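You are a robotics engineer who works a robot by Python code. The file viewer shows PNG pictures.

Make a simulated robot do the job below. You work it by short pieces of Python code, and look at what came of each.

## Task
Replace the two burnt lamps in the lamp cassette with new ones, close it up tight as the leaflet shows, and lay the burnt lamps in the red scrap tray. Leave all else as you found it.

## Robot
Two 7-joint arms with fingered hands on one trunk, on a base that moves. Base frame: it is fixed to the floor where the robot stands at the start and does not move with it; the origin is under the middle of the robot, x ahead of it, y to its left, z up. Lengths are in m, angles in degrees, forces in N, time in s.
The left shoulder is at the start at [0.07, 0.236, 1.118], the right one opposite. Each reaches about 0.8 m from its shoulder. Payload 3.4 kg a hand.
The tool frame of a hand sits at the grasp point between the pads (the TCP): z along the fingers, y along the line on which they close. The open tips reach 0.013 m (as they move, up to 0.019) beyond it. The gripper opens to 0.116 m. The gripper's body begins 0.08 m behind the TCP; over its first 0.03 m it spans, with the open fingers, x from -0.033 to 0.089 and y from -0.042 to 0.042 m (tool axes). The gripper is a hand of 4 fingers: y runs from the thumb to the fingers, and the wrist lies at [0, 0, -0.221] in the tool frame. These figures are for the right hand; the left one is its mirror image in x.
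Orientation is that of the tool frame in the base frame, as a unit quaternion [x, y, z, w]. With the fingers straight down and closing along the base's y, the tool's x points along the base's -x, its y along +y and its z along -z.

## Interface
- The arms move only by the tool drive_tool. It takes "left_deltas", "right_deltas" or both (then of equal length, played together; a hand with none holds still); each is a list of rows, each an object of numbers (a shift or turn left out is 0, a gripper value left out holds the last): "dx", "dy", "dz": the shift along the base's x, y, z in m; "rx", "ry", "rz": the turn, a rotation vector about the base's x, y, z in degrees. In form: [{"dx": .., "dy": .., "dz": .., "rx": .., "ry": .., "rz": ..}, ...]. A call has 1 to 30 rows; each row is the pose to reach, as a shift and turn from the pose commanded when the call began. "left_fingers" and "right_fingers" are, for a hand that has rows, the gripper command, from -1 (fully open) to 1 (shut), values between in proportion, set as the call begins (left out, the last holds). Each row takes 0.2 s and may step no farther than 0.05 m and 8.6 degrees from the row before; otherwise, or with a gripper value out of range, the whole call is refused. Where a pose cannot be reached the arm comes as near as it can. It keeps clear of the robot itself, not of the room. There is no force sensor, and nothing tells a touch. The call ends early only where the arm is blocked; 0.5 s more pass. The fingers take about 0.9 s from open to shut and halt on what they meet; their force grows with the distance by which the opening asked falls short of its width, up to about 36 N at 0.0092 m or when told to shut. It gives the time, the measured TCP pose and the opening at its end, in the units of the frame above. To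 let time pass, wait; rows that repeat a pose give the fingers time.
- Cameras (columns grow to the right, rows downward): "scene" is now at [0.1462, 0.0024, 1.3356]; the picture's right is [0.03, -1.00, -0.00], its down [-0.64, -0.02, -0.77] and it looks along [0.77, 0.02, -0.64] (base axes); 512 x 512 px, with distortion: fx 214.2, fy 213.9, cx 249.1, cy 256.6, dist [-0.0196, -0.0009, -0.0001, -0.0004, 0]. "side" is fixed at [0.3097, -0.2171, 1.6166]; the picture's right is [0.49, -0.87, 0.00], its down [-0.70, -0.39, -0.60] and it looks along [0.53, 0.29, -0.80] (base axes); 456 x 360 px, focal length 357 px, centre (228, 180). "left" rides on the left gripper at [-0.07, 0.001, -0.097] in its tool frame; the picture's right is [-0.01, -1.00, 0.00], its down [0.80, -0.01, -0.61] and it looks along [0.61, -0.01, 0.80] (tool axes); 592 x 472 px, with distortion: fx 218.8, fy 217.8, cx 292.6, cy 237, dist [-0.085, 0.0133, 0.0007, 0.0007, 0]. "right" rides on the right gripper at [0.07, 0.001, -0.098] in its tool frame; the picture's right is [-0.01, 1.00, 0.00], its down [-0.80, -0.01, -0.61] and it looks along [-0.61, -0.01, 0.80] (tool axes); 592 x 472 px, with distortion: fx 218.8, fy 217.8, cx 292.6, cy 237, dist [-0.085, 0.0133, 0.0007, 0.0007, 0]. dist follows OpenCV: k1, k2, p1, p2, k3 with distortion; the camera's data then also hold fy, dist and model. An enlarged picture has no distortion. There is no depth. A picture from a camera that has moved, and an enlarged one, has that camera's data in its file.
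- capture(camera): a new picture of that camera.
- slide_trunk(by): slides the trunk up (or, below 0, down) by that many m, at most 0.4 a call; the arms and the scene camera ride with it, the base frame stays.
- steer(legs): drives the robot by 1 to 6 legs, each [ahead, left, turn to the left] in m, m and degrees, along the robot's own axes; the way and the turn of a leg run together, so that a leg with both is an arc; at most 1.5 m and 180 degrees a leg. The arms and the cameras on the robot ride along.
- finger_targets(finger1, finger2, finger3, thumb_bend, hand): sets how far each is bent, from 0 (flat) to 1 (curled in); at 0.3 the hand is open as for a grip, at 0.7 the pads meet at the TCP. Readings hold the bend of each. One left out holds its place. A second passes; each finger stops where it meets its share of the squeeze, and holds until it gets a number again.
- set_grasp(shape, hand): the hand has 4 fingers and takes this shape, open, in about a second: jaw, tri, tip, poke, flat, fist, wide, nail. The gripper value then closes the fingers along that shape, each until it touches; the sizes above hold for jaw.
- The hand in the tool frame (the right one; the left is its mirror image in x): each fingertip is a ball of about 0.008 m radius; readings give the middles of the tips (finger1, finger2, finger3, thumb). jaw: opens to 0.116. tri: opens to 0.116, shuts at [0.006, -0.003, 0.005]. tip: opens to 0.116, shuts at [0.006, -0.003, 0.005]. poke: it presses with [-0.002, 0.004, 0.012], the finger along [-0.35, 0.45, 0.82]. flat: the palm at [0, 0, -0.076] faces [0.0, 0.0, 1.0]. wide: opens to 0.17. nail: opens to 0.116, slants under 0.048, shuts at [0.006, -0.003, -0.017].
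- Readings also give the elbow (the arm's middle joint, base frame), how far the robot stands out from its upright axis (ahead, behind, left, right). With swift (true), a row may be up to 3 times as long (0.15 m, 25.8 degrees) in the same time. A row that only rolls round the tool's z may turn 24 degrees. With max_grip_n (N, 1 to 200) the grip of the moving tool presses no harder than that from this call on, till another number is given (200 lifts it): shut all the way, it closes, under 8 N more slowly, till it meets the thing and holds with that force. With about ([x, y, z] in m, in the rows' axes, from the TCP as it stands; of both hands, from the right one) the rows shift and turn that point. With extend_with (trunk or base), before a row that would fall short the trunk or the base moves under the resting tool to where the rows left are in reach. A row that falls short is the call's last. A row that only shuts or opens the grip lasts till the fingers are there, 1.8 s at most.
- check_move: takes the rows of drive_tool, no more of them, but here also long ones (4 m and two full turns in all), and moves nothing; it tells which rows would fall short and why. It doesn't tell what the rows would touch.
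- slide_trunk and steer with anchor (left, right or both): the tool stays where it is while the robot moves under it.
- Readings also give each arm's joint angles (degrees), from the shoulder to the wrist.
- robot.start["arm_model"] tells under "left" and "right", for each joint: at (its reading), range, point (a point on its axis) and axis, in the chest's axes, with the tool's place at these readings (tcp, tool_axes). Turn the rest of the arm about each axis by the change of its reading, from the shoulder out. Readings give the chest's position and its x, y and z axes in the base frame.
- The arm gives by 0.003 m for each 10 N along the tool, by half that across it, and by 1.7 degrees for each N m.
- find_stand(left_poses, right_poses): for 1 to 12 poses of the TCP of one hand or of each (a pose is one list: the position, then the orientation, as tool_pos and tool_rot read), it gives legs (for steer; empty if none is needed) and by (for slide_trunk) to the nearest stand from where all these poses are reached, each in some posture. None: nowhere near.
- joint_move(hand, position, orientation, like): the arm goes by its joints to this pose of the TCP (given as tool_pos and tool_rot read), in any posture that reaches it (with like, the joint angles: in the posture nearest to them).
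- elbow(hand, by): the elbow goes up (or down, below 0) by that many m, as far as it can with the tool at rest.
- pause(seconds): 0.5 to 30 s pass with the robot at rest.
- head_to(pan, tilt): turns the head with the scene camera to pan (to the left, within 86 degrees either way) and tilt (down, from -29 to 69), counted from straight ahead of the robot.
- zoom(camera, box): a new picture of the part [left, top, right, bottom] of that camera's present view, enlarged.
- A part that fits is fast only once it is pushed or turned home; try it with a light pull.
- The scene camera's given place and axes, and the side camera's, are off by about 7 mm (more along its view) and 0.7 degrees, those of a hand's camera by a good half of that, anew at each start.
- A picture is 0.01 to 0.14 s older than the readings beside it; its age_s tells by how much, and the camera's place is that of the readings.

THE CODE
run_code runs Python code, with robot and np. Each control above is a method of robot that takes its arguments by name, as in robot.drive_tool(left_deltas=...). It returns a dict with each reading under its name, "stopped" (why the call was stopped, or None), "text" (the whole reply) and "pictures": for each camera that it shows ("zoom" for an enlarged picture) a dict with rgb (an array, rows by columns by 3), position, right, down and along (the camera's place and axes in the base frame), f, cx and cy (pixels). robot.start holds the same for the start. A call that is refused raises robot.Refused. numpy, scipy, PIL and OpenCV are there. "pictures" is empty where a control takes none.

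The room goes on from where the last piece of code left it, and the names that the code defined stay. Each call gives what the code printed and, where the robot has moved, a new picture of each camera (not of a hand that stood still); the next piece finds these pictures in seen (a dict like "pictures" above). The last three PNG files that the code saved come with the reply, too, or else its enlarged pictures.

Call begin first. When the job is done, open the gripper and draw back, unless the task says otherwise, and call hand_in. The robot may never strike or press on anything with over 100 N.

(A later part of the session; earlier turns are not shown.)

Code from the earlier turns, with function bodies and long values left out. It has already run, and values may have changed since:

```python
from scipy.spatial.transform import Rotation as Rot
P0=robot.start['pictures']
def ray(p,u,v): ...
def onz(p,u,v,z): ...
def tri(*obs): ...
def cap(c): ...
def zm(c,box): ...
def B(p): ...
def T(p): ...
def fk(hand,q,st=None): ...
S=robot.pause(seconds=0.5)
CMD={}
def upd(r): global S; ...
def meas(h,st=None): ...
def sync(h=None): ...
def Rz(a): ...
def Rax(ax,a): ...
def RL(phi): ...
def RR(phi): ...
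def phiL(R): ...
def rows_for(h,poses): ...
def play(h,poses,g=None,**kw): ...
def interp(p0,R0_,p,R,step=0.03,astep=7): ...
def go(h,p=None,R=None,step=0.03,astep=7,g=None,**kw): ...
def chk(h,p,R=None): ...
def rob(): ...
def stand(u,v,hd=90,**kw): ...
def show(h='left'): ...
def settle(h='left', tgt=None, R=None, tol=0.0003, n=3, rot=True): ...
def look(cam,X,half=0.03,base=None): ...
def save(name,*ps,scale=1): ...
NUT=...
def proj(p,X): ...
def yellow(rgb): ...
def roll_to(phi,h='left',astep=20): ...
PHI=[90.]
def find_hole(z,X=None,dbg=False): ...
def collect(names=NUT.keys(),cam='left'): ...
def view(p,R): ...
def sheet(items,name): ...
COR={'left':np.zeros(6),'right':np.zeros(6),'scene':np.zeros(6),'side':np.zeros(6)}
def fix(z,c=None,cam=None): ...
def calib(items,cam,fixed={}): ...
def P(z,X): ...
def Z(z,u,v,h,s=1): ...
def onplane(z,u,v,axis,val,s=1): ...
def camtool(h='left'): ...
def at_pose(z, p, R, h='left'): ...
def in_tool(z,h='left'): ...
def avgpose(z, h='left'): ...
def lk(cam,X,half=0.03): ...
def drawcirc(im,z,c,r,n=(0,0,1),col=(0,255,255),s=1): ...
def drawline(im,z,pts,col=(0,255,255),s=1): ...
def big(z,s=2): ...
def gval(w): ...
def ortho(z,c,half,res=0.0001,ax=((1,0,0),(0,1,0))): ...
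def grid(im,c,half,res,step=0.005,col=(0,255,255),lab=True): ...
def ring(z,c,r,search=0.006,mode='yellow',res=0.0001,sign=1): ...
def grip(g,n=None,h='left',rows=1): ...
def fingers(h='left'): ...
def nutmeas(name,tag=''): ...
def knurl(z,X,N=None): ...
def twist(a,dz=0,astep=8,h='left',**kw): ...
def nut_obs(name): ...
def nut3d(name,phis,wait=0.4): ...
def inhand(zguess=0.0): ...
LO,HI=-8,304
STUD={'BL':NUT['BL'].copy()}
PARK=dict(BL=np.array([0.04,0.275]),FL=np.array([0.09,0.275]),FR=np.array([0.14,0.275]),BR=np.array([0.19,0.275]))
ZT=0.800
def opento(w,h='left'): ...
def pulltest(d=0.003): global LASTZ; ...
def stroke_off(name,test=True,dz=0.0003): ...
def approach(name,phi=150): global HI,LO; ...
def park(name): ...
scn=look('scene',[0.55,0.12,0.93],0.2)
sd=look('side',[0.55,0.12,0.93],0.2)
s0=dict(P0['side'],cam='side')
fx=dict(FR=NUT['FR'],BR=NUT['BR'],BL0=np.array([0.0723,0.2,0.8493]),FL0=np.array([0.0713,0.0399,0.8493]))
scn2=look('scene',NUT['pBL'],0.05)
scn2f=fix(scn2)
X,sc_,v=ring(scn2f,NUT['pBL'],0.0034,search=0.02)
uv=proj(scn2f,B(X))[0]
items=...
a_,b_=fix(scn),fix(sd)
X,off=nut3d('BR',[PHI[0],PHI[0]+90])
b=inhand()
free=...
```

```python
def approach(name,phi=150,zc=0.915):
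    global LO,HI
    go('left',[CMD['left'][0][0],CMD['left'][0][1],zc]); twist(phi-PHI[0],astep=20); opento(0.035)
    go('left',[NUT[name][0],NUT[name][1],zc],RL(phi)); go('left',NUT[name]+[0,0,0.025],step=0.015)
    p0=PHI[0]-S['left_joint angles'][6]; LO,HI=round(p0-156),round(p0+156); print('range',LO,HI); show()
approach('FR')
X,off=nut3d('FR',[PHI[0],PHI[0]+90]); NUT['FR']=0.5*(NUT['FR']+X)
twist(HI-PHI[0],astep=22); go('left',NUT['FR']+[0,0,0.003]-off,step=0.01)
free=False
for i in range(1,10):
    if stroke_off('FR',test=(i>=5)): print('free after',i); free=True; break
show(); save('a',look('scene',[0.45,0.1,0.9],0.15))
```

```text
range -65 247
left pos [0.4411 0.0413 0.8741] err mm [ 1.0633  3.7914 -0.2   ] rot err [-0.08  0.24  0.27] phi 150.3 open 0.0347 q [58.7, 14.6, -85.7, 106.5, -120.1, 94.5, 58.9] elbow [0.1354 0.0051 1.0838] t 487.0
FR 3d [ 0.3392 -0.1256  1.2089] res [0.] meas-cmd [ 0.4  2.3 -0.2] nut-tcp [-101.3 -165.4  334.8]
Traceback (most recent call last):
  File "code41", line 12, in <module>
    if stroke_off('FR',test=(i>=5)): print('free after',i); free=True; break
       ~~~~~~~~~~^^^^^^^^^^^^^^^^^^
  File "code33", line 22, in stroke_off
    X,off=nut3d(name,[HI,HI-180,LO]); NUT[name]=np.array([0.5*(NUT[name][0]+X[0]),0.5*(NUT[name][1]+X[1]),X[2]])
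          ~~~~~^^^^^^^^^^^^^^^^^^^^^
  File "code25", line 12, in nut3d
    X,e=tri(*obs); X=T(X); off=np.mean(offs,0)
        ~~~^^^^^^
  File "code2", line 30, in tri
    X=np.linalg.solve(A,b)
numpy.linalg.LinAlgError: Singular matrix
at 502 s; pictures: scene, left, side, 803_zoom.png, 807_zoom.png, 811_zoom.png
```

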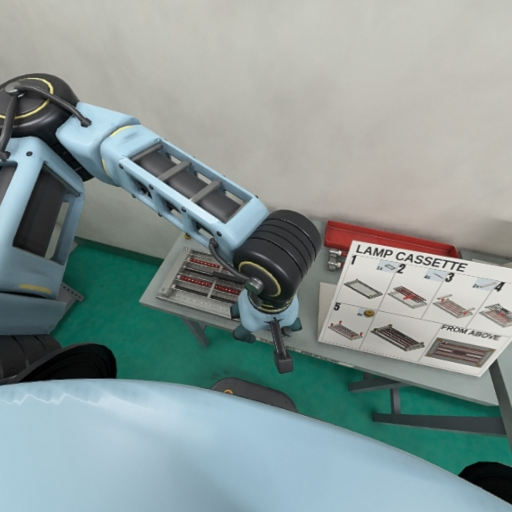

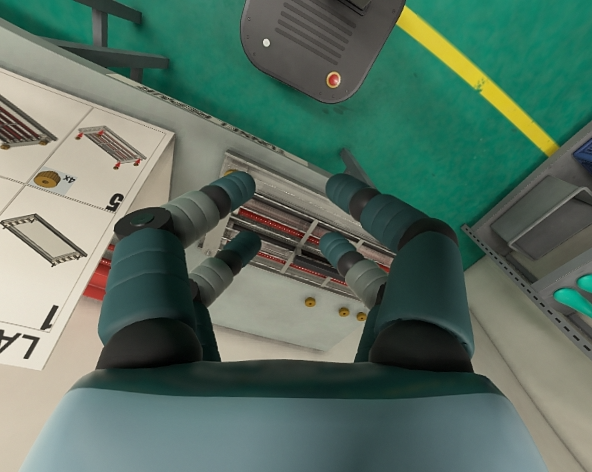

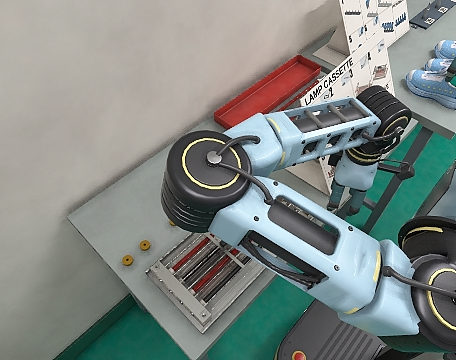

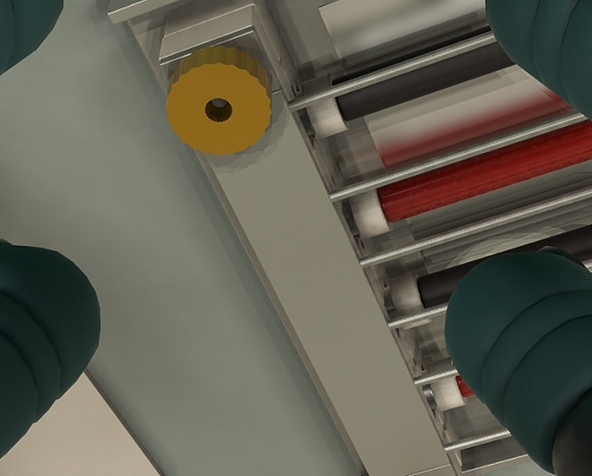

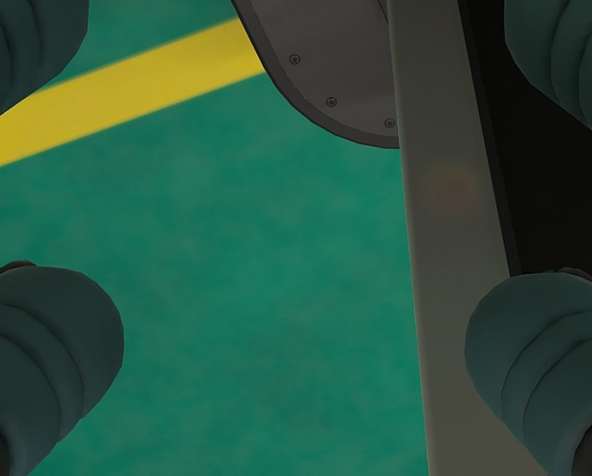

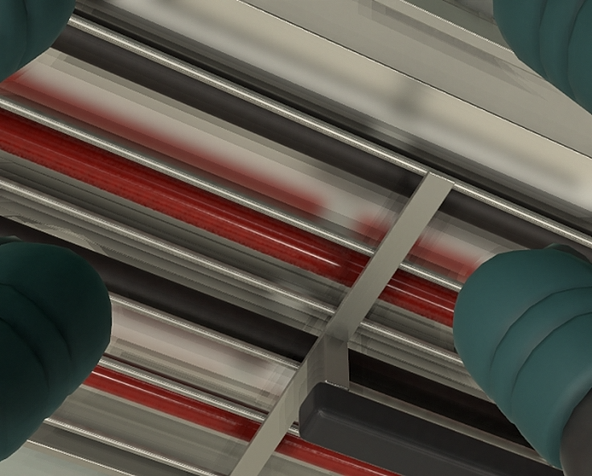

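```python
show()
_ring=ring
def ring2(z,c,r,**kw):
    a=_ring(z,c,r,**kw)
    if a[1]>0.6 or 'mode' in kw: return a
    b=_ring(z,c,r,mode='gray',**kw)
    return a if a[1]>=b[1] else b
ring=ring2
def nut3d(name,phis,tol=0.004):
    obs=[];offs=[];scs=[]
    for phi in phis:
        if abs(phi-PHI[0])>0.1: twist(phi-PHI[0],astep=22)
        upd(robot.pause(seconds=0.5)); o,sc_=nut_obs(name); scs.append(round(sc_,2))
        if sc_>0.4: obs.append(o)
        offs.append(o[0]['pose'][0]-CMD['left'][0])
    off=np.mean(offs,0)
    assert len(obs)>=2,('too few views',scs)
    X,e=tri(*obs); X=T(X)
    print(name,'3d',X,'res',(e*1000).round(1),'sc',scs,'meas-cmd',(off*1000).round(1),'nut-tcp',((X-CMD['left'][0]-off)*1000).round(1))
    assert np.linalg.norm(X-NUT[name])<tol and e.max()<0.002,('odd position',X,NUT[name])
    return X,off
NUT['FR']=np.array([0.4403,0.0375,0.8495])
go('left',[0.39,-0.02,0.98]); twist(150-PHI[0],astep=20)
approach('FR')
X,off=nut3d('FR',[PHI[0]-90,PHI[0],PHI[0]+90]); NUT['FR']=0.5*(NUT['FR']+X)
twist(HI-PHI[0],astep=22); go('left',NUT['FR']+[0,0,0.003]-off,step=0.01)
stroke_off('FR',test=False)
show(); save('a',inhand()[2],look('scene',[0.45,0.1,0.9],0.15))
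```

```text
left pos [ 0.3896 -0.0453  1.0312] err mm [ 0.3161  1.0563 -1.1265] rot err [-0.   -0.   -0.04] phi -65.0 open 0.0349 q [107.4, 23.2, -95.5, 134.8, -77.6, 79.9, -136.1] elbow [0.0909 0.0271 1.3014] t 501.9
range -74 238
left pos [0.4411 0.039  0.8738] err mm [ 0.8473  1.4888 -0.7   ] rot err [ 0.   -0.    0.02] phi 150.0 open 0.0349 q [94.5, 7.6, -116.9, 107.1, -93.6, 63.4, 68.5] elbow [0.1663 0.0508 1.231 ] t 510.1
FR 3d [0.4409 0.0377 0.8503] res [0.2 0.3 0.5] sc [0.84, 0.8, 0.8] meas-cmd [ 0.4  1.  -0. ] nut-tcp [  0.1  -0.8 -24.2]
FR 3d [0.4414 0.0373 0.8493] res [0.4 0.4 0.2] sc [0.76, 0.78, 0.76] meas-cmd [ 0.9  1.  -0.7] nut-tcp [ 0.3 -0.4 -2.9]
left pos [0.4416 0.0383 0.8504] err mm [ 1.4742  1.8602 -0.8093] rot err [0.09 0.07 0.01] phi -122.0 open 0.0 q [92.2, 6.6, -118.3, 105.6, -95.8, 62.5, 157.1] elbow [0.1706 0.0484 1.2146] t 530.0
at 530 s; pictures: scene, left, side, a.png
```

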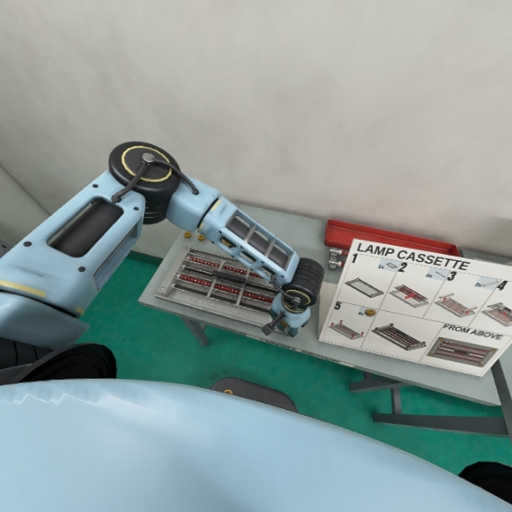

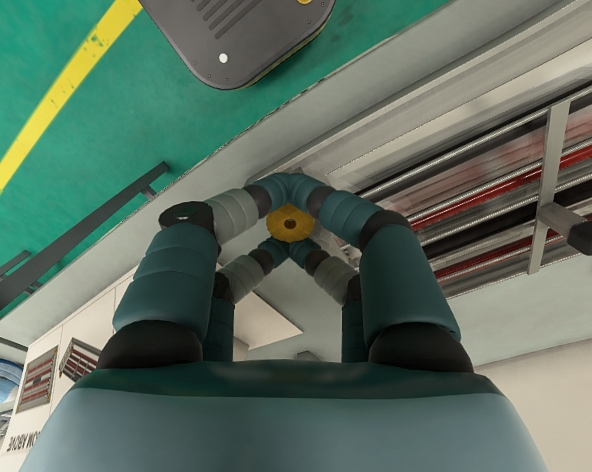

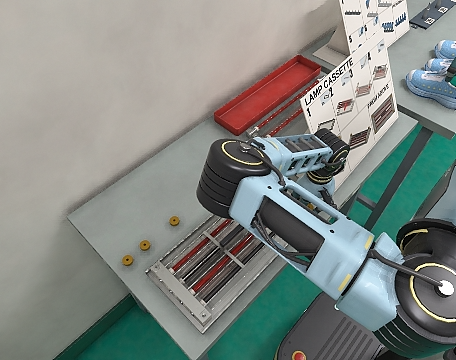

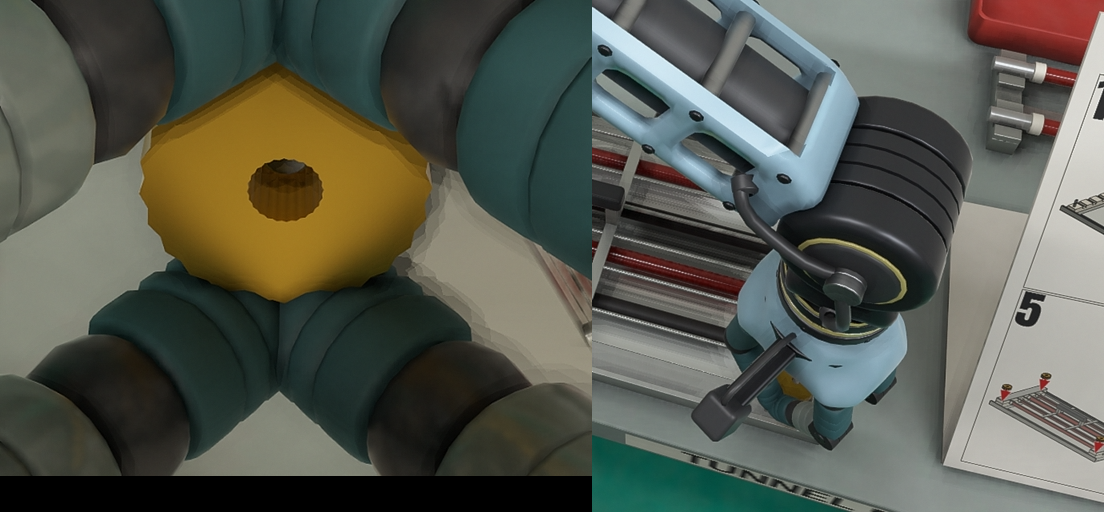

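```python
def park(name):
    STUD[name]=NUT[name].copy()
    go('left',CMD['left'][0]+[0,0,0.012],step=0.006); b=inhand(); assert b[1]>0.35,b[:2]
    go('left',[*CMD['left'][0][:2],0.915],step=0.012)
    twist(90-PHI[0],astep=15)
    go('left',[*PARK[name],0.915],step=0.02); go('left',[*PARK[name],0.84],step=0.015); go('left',[*PARK[name],0.828],step=0.015); upd(robot.pause(seconds=0.5)); b=inhand(); assert b[1]>0.35,b[:2]
    off=avgpose(b[2])[0]-CMD['left'][0]; dz=-b[0][0]/0.72/1000; print(b[:2],off,dz)
    zt=ZT+0.015+dz
    for zz in [zt+0.004,zt+0.001,zt-0.001]:
        play('left',[(np.array([*PARK[name],zz])-[0,0,off[2]],CMD['left'][1])]*3)
    b=inhand(); print(avgpose(b[2])[0],b[:2])
    opento(0.033); fingers()
    NUT['p'+name]=np.array([*(PARK[name]+off[:2]),ZT+0.015])
    go('left',CMD['left'][0]+[0,0,0.025],step=0.01)
    X,off=nut3d('p'+name,[PHI[0],PHI[0]+90],tol=0.007); NUT['p'+name]=X
free=False
for i in range(2,10):
    if stroke_off('FR',test=(i>=5)): print('free after',i); free=True; break
if free: park('FR')
show()
```

```text
FR 3d [0.4415 0.0375 0.851 ] res [0.4 0.3 0.2] sc [0.78, 0.79, 0.76] meas-cmd [ 1.5  1.2 -0.5] nut-tcp [-0.1 -0.1  0.3]
FR 3d [0.441  0.0374 0.851 ] res [0.3 0.7 0.9] sc [0.74, 0.76, 0.73] meas-cmd [ 0.2  0.9 -0.4] nut-tcp [ 1.1  0.3 -1.2]
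FR 3d [0.4411 0.0378 0.8512] res [0.7 0.7 0.4] sc [0.71, 0.74, 0.71] meas-cmd [ 0.9  1.2 -0.5] nut-tcp [-0.6  0.1 -1. ]
FR 3d [0.4409 0.0381 0.8523] res [0.5 0.7 0.6] sc [0.68, 0.7, 0.69] meas-cmd [1.  1.5 0.4] nut-tcp [-0.3  0.2 -1. ]
   FREE; in hand [ 0.25 -0.55] [ 0.05 -0.55] slip [0.3, 0.3]
free after 5
(array([0.75, 0.25, 0.  ]), 0.5500167608261108) [ 0.001  -0.0006  0.0008] -0.0010416666666666677
[0.1397 0.2758 0.8147] (array([0.75, 0.15, 0.  ]), 0.5156182646751404)
open 0.0325 bend [0.59, 0.59, 0.59, 0.59] tips [[-18.8, 24.6, 5.5], [18.6, 24.5, 4.1], [19.4, -23.9, 4.9], [-19.4, -24.1, 4.6]]
pFR 3d [0.1406 0.2766 0.8155] res [0.7 0.7] sc [0.73, 0.74] meas-cmd [1.6 1.7 0.2] nut-tcp [ -1.   -0.1 -22. ]
left pos [0.1431 0.2756 0.8371] err mm [ 3.1393  0.64   -0.0899] rot err [ 0.07  0.36 -0.1 ] phi 179.9 open 0.0331 q [88.0, 32.2, -120.5, 61.2, -75.4, 61.8, 24.9] elbow [0.0537 0.0171 1.1979] t 605.2
at 605 s; pictures: scene, left, side, 937_zoom.png, 942_zoom.png, 946_zoom.png
```

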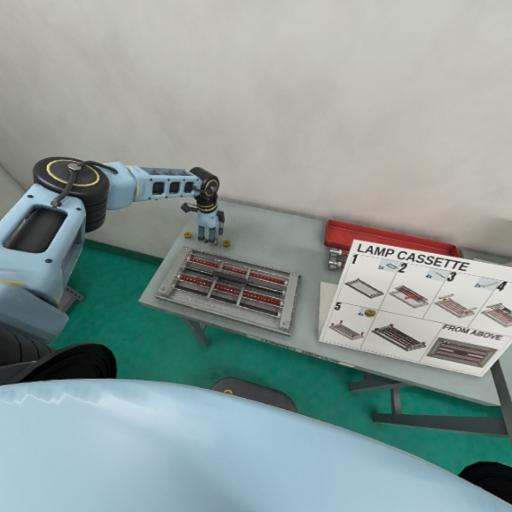

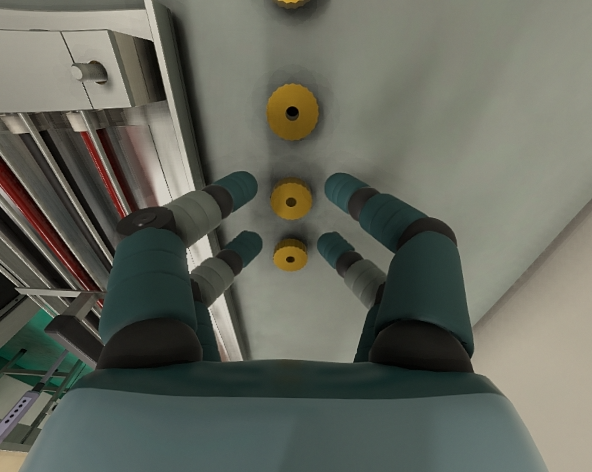

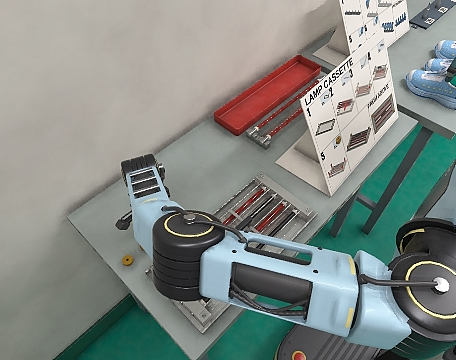

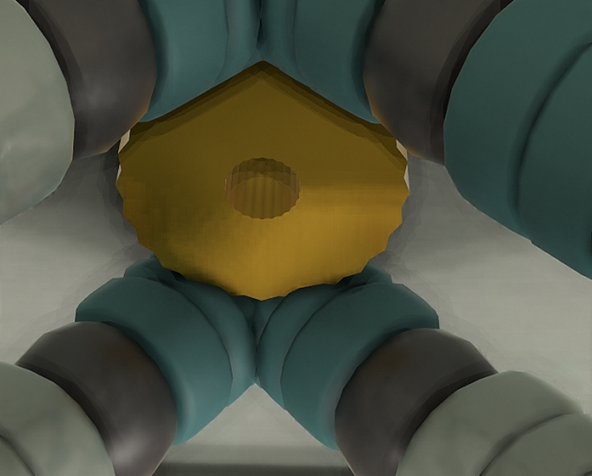

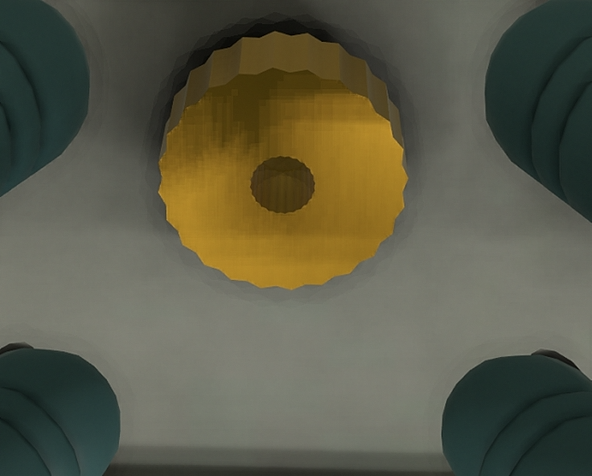

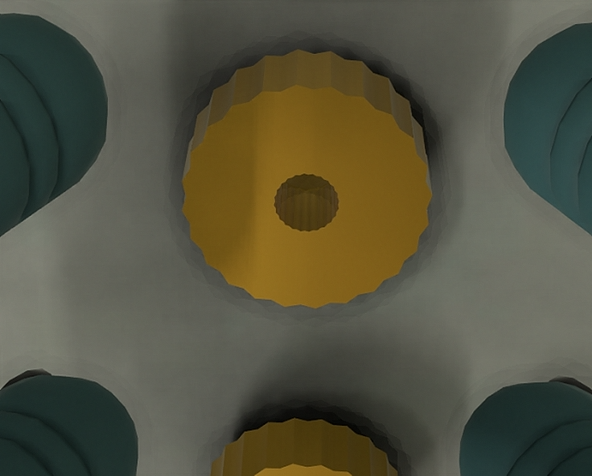

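```python
print(STUD)
C0=np.mean([STUD[k][:2] for k in STUD],0); YAW=np.degrees(np.arctan2(*(STUD['FR']+STUD['BR']-STUD['FL']-STUD['BL'])[[1,0]])); print(C0,YAW)
rc=cap('right'); print('base front',T(onz(rc,410,101,0.22)),'column front',T(onz(rc,430,9,0.22)),rob())
go('left',[0.14,0.275,0.93]); twist(90-PHI[0],astep=20); opento(0.07)
go('left',[C0[0],0.20,0.93],RL(90)); upd(robot.pause(seconds=0.5)); h1=lk('left',[C0[0],C0[1],0.855],0.05)
twist(90,astep=20); go('left',[0.17,C0[1],0.93],RL(180)); upd(robot.pause(seconds=0.5)); h2=lk('left',[C0[0],C0[1],0.855],0.04)
save('a',h1,scale=2); save('b',h2,scale=2); show()
```

```text
{'BL': array([0.0724, 0.2001, 0.8535]), 'FL': array([0.0713, 0.0399, 0.8533]), 'BR': array([0.4423, 0.1974, 0.8529]), 'FR': array([0.441 , 0.0379, 0.8523])}
[0.2568 0.1188] -0.36334354038963834
base front [ 0.4097 -0.0742  0.22  ] column front [ 0.4182 -0.3472  0.22  ] (array([ 0.4126, -0.2902]), np.float64(90.89999999999999))
left pos [0.1706 0.1199 0.9289] err mm [ 0.6167  1.0627 -1.1   ] rot err [ 0.   -0.    0.01] phi -180.0 open 0.0694 q [109.6, 58.9, -125.1, 117.0, -89.0, 69.3, 54.0] elbow [-0.0454 -0.0709  1.2557] t 614.9
at 615 s; pictures: scene, left, side, a.png, b.png
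```

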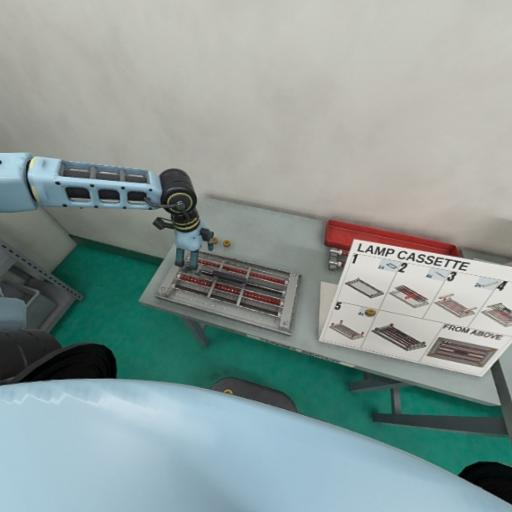

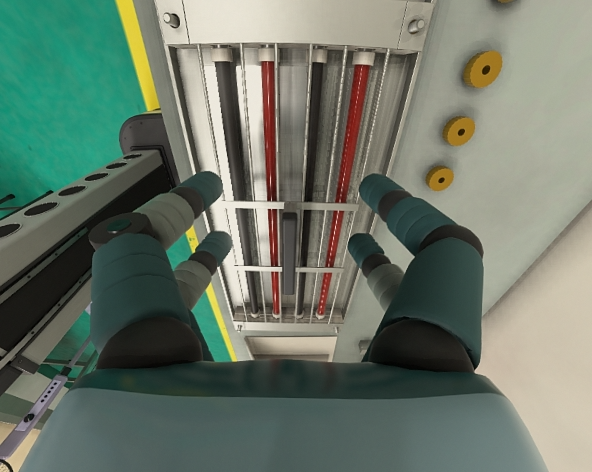

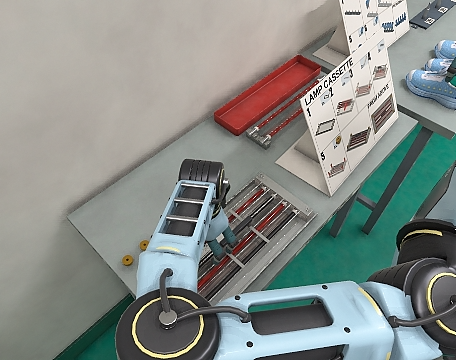

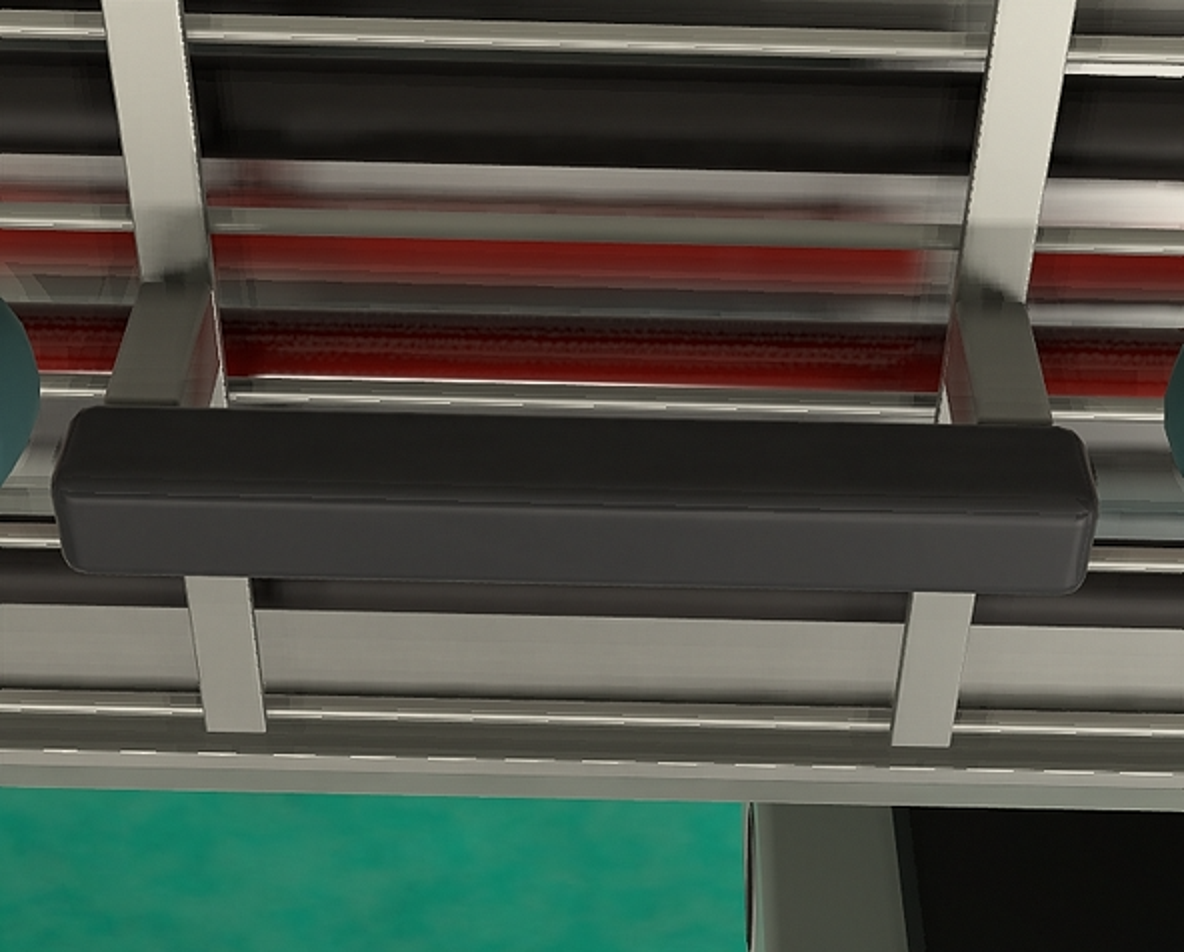

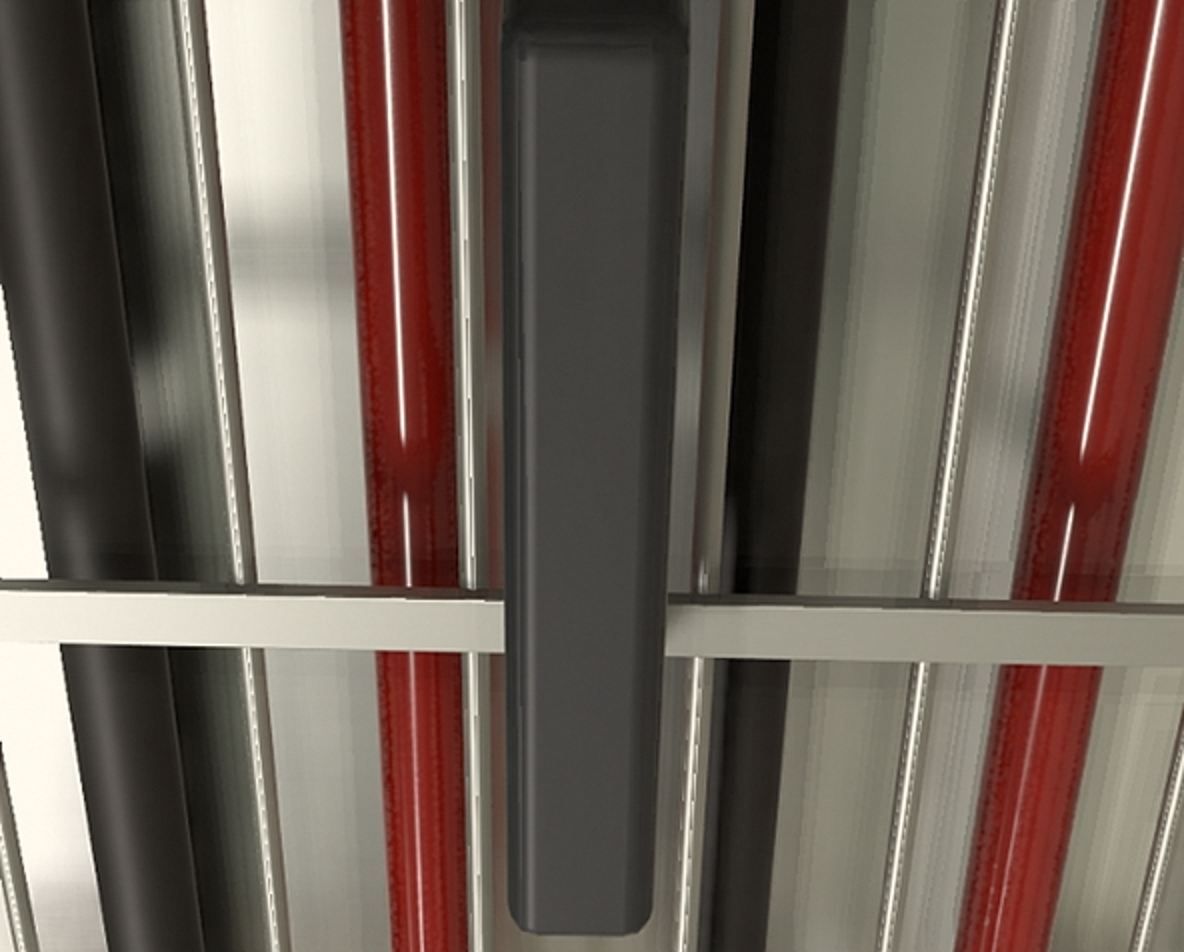

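```python
print('near top edge',onplane(h1,575,503,1,C0[1]+0.006,2),'near bottom',onplane(h1,575,414,1,C0[1]+0.006,2),'far top',onplane(h1,575,583,1,C0[1]-0.006,2),'post foot',onplane(h1,178,282,1,C0[1]+0.005,2))
zt=0.869
print('ends',Z(h1,55,510,zt,2),Z(h1,1097,525,zt,2)); print('h2',Z(h2,503,50,zt,2),Z(h2,687,50,zt,2),Z(h2,510,915,zt,2),Z(h2,655,915,zt,2),Z(h2,590,35,zt,2),Z(h2,585,934,zt,2))
go('left',[0.17,0.05,0.96],RL(180))
stand(0.45,-0.17); show(); show('right')
upd(robot.head_to(pan=20,tilt=58))
```

```text
near top edge [0.2572 0.1248 0.8723] near bottom [0.2568 0.1248 0.8589] far top [0.2572 0.1128 0.8711] post foot [0.212  0.1238 0.8363]
ends [0.205  0.1194 0.869 ] [0.3093 0.1202 0.869 ]
h2 [0.208  0.1125 0.869 ] [0.2077 0.1259 0.869 ] [0.3072 0.1121 0.869 ] [0.3068 0.126  0.869 ] [0.2066 0.1188 0.869 ] [0.3099 0.1193 0.869 ]
stand (array([ 0.4594, -0.1675]), np.float64(90.8))
left pos [0.2068 0.1727 0.9609] err mm [0. 0. 0.] rot err [0. 0. 0.] phi -179.6 open 0.0694 q [115.2, 71.1, -124.7, 134.0, -91.6, 76.8, 59.8] elbow [-0.035  -0.0019  1.2507] t 618.9
right pos [0.8975 0.0602 1.0726] err mm [0. 0. 0.] rot err [0. 0. 0.] phi 91.1 open 0.0111 q [86.2, 128.3, -70.9, 136.4, 103.4, -99.3, -80.4] elbow [ 0.9271 -0.2387  1.2383] t 618.9
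at 620 s; pictures: scene, right, left, side
```

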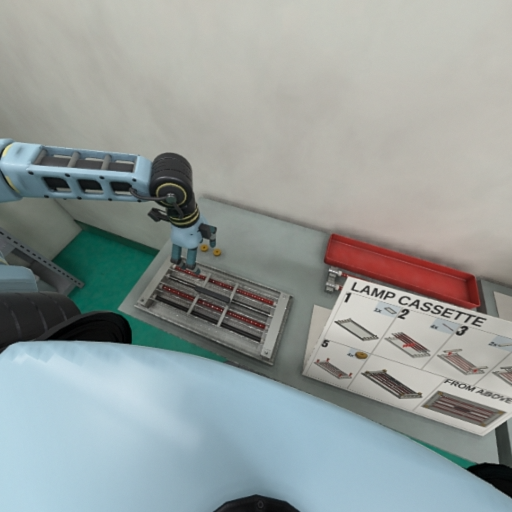

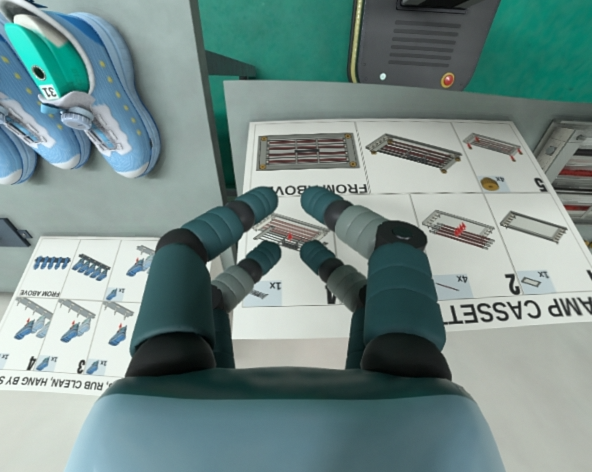

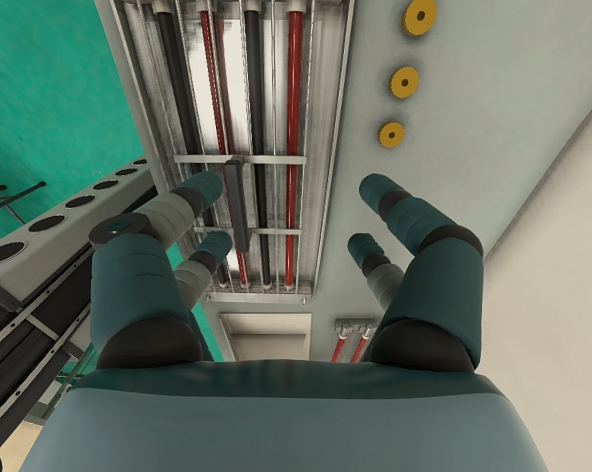

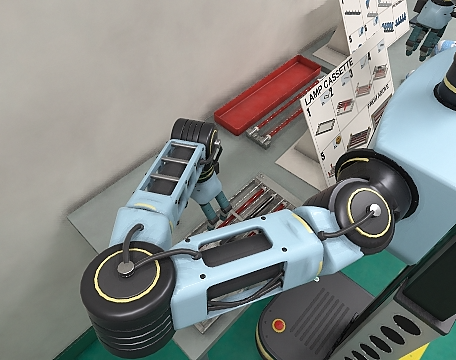

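```python
PHI[0]=180
def chk_nuts(names):
    for n in names:
        z=lk('left',NUT[n],0.02); X,sc_,v=ring(z,np.array([*NUT[n][:2],0.815]),0.0034,search=0.01); print(n,X,'%.2f'%sc_,((X-NUT[n])*1000).round(1))
upd(robot.pause(seconds=0.5)); chk_nuts(['pBR','pFR'])
GY=YAW
opento(0.045)
go('left',[C0[0],C0[1],0.93],RL(180+GY)); PHI[0]=180+GY; go('left',[C0[0],C0[1],0.895],step=0.012); upd(robot.pause(seconds=0.5)); show()
def offs(n=3):
    o=[];r=[]
    for i in range(n):
        p,R=CMD['left']; play('left',[(p+[0,0,0.002],R),(p,R),(p,R)]); upd(robot.pause(seconds=0.5))
        c=cap('left'); c['st']=S; pp,RR_=avgpose(c); o.append(pp-p); r.append(Rot.from_matrix(RR_@R.T).as_rotvec())
    print('offs',(np.array(o)*1000).round(1).tolist(),np.degrees(np.mean(r,0)).round(2)); return np.mean(o,0),np.mean(r,0)
off,ro=offs()
go('left',np.array([C0[0],C0[1],0.869])-off,Rot.from_rotvec(-ro).as_matrix()@RL(180+GY),step=0.01); upd(robot.pause(seconds=0.5)); show()
h=lk('left',[C0[0],C0[1],0.87],0.05); im=big(h)
Rg=Rz(GY)
drawline(im,h,[np.array([*C0,0.871])+Rg@np.array(q) for q in [(-.05,-.007,0),(.05,-.007,0),(.05,.007,0),(-.05,.007,0),(-.05,-.007,0)]],s=2); save('a',im)
```

```text
pBR [0.1889 0.2758 0.815 ] 0.75 [ 0.2 -0.6  1.1]
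pFR [0.1408 0.2757 0.815 ] 0.77 [ 0.3 -0.9 -0.5]
left pos [0.2556 0.1174 0.8939] err mm [-1.2064 -1.4054 -1.1   ] rot err [-0.1  -0.13  0.15] phi 179.8 open 0.0451 q [98.6, 63.2, -124.6, 141.1, -109.0, 70.3, 78.7] elbow [-0.0191  0.0345  1.225 ] t 624.8
offs [[-1.0, -0.3, -0.4], [-1.6, 0.4, -1.7], [-1.1, 2.0, -1.2]] [-0.11 -0.08  0.14]
left pos [0.2582 0.1178 0.8691] err mm [ 0.1372 -0.309  -0.998 ] rot err [ 0.09  0.18 -0.3 ] phi 179.2 open 0.0451 q [94.5, 60.3, -125.7, 138.5, -113.7, 68.0, 80.4] elbow [-0.011   0.0459  1.2174] t 630.6
at 631 s; pictures: scene, left, side, a.png
```

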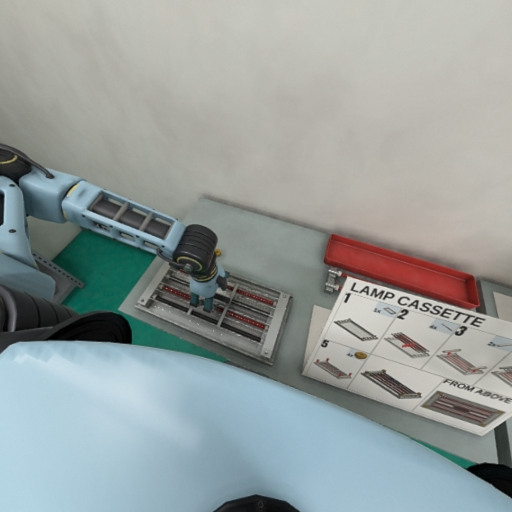

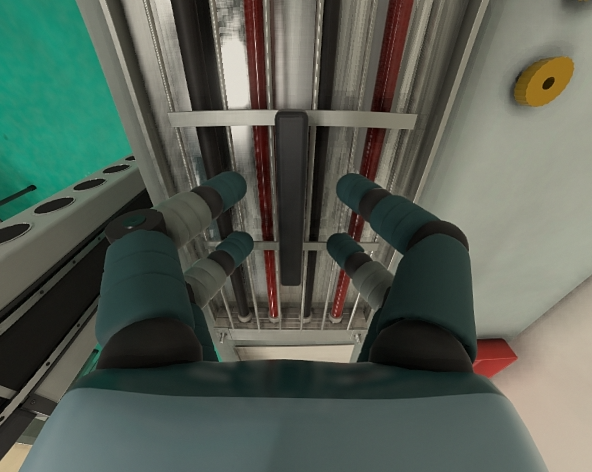

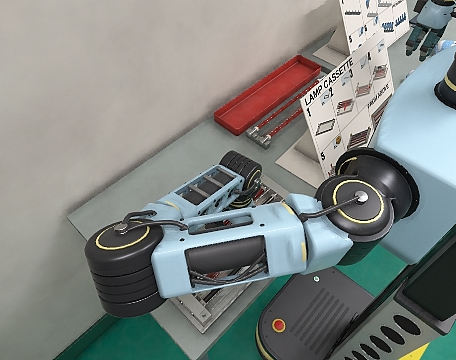

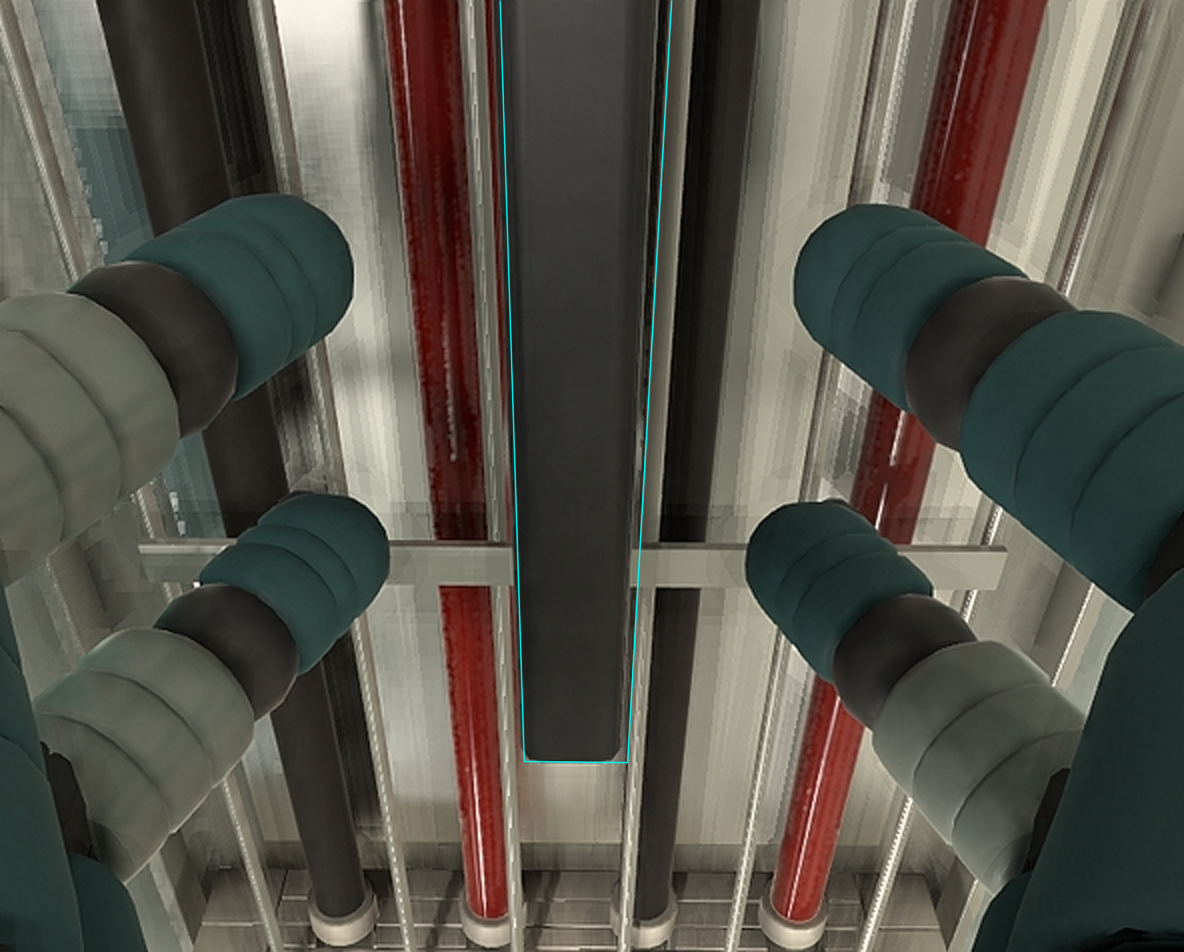

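```python
grip(1,25,rows=3); upd(robot.pause(seconds=0.7)); fingers(); show()
GREF=dict(cmd=CMD['left'],full=cap('left'),z=lk('left',[0.44,C0[1],0.835],0.1),scL=look('scene',[0.072,0.12,0.835],0.1),scR=look('scene',[0.44,0.12,0.835],0.1))
p0=CMD['left'][0]
go('left',p0+[0,0,0.006],step=0.002); upd(robot.pause(seconds=0.5)); show(); fingers()
a=look('scene',[0.072,0.12,0.835],0.1); b=look('scene',[0.44,0.12,0.835],0.1)
save('a',GREF['scL'],GREF['scR']); save('b',a,b); save('c',GREF['z'],lk('left',[0.44,C0[1],0.835],0.1))
```

```text
open 0.0119 bend [0.68, 0.68, 0.67, 0.66] tips [[-18.4, 11.5, 3.7], [18.4, 10.9, 4.0], [20.0, -10.8, 4.1], [-19.5, -11.7, 3.9]]
left pos [0.2582 0.1178 0.8686] err mm [ 0.1372 -0.309  -1.498 ] rot err [ 0.09  0.18 -0.3 ] phi 179.2 open 0.0119 q [94.5, 60.2, -125.7, 138.4, -113.8, 68.0, 80.5] elbow [-0.0085  0.046   1.217 ] t 633.5
left pos [0.2565 0.1187 0.8744] err mm [-1.5563  0.5755 -1.698 ] rot err [ 0.09  0.18 -0.18] phi 179.3 open 0.0119 q [95.1, 61.0, -125.3, 139.0, -113.0, 68.6, 79.9] elbow [-0.0109  0.044   1.2167] t 635.0
open 0.0119 bend [0.68, 0.68, 0.67, 0.66] tips [[-18.4, 11.5, 3.7], [18.4, 10.9, 4.0], [20.0, -10.8, 4.1], [-19.5, -11.7, 3.9]]
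at 635 s; pictures: scene, left, side, a.png, b.png, c.png
```

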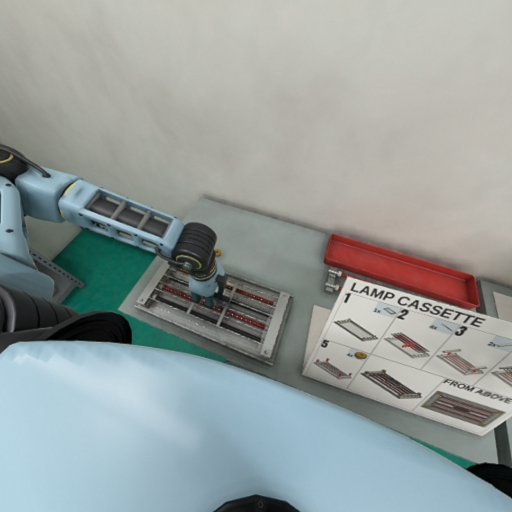

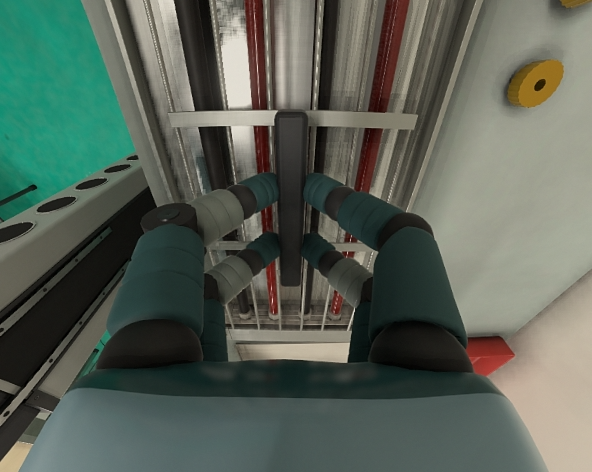

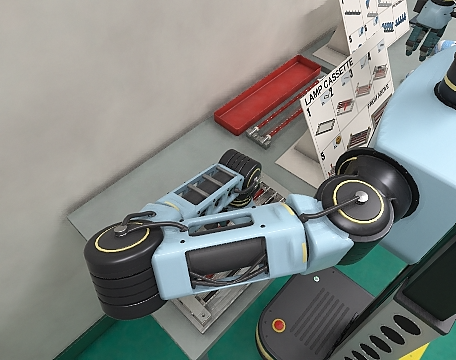

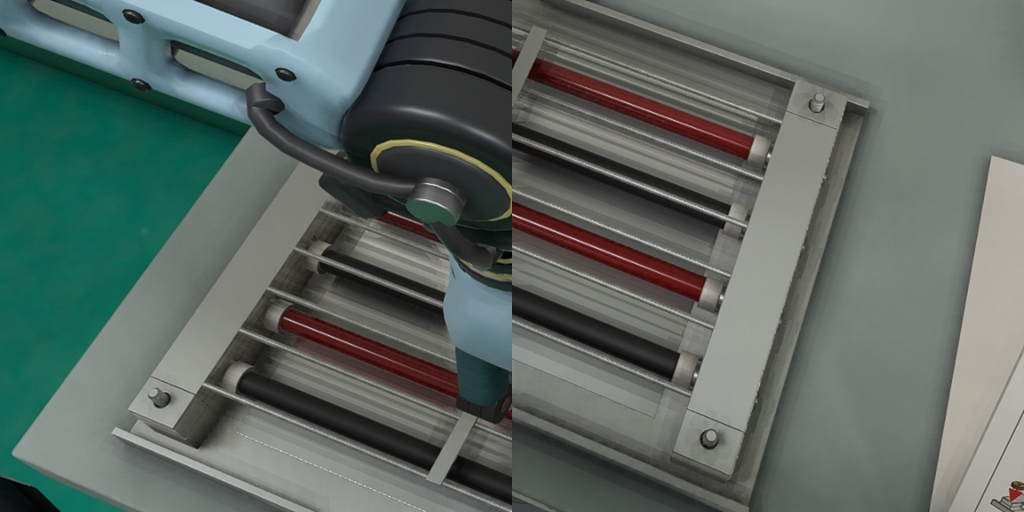

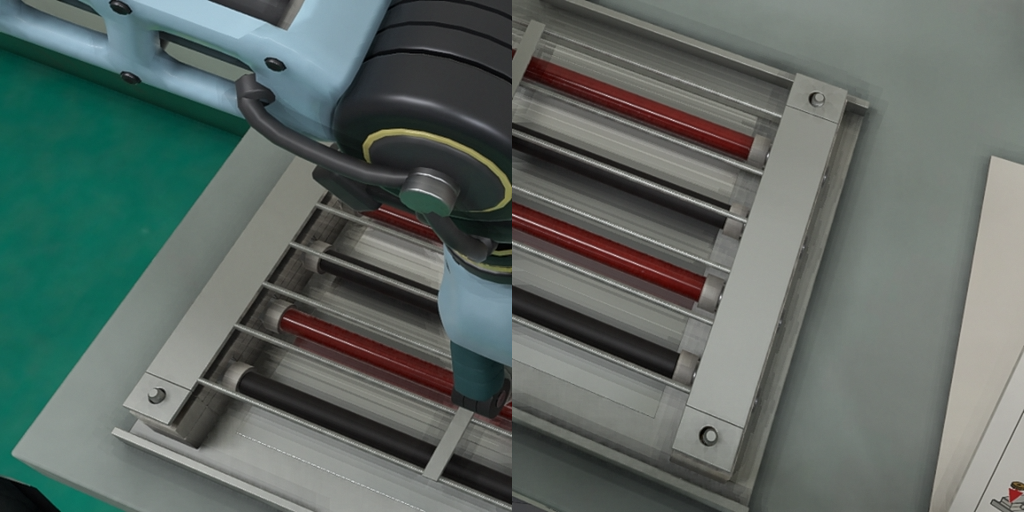

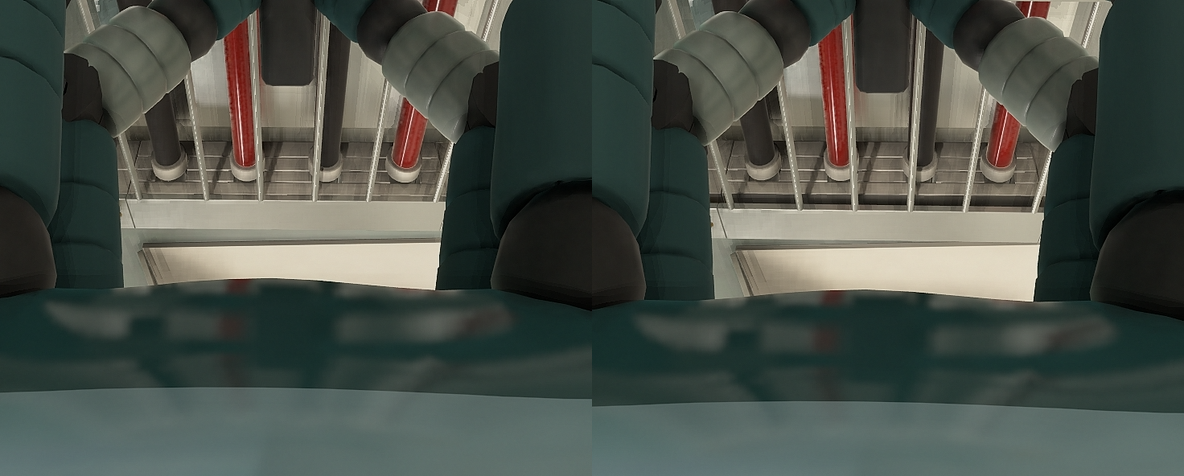

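```python
go('left',p0+[0,0,0.0135],step=0.002); upd(robot.pause(seconds=0.5))
ST={k:np.array([*STUD[k][:2],0.844]) for k in STUD}
GREF['hover']={k:look('scene',ST[k],0.03) for k in ['FL','FR','BR']}; GREF['hcmd']=CMD['left']; show()
save('a',*GREF['hover'].values())
go('left',p0+[0,0,0.032],step=0.005); upd(robot.pause(seconds=0.5)); show(); fingers()
GREF['air']=cap('left'); GREF['airz']=zm('left',[190,90,390,350])
save('b',look('scene',[0.256,0.12,0.85],0.22),scale=2)
```

```text
left pos [0.2563 0.1187 0.8806] err mm [-1.7755  0.6191 -2.998 ] rot err [ 0.09  0.18 -0.18] phi 179.3 open 0.0119 q [95.9, 61.7, -124.7, 139.7, -111.8, 69.3, 79.4] elbow [-0.0134  0.0444  1.219 ] t 636.6
left pos [0.2565 0.1173 0.9013] err mm [-1.5026 -0.7576 -0.798 ] rot err [ 0.09  0.18 -0.3 ] phi 179.2 open 0.0119 q [98.4, 63.4, -122.7, 142.0, -108.4, 71.9, 78.7] elbow [-0.0181  0.036   1.2279] t 638.3
open 0.0119 bend [0.68, 0.68, 0.68, 0.66] tips [[-18.4, 11.5, 3.7], [18.4, 10.9, 4.0], [20.0, -10.8, 4.1], [-19.5, -11.7, 3.9]]
at 638 s; pictures: scene, left, side, a.png, b.png
```

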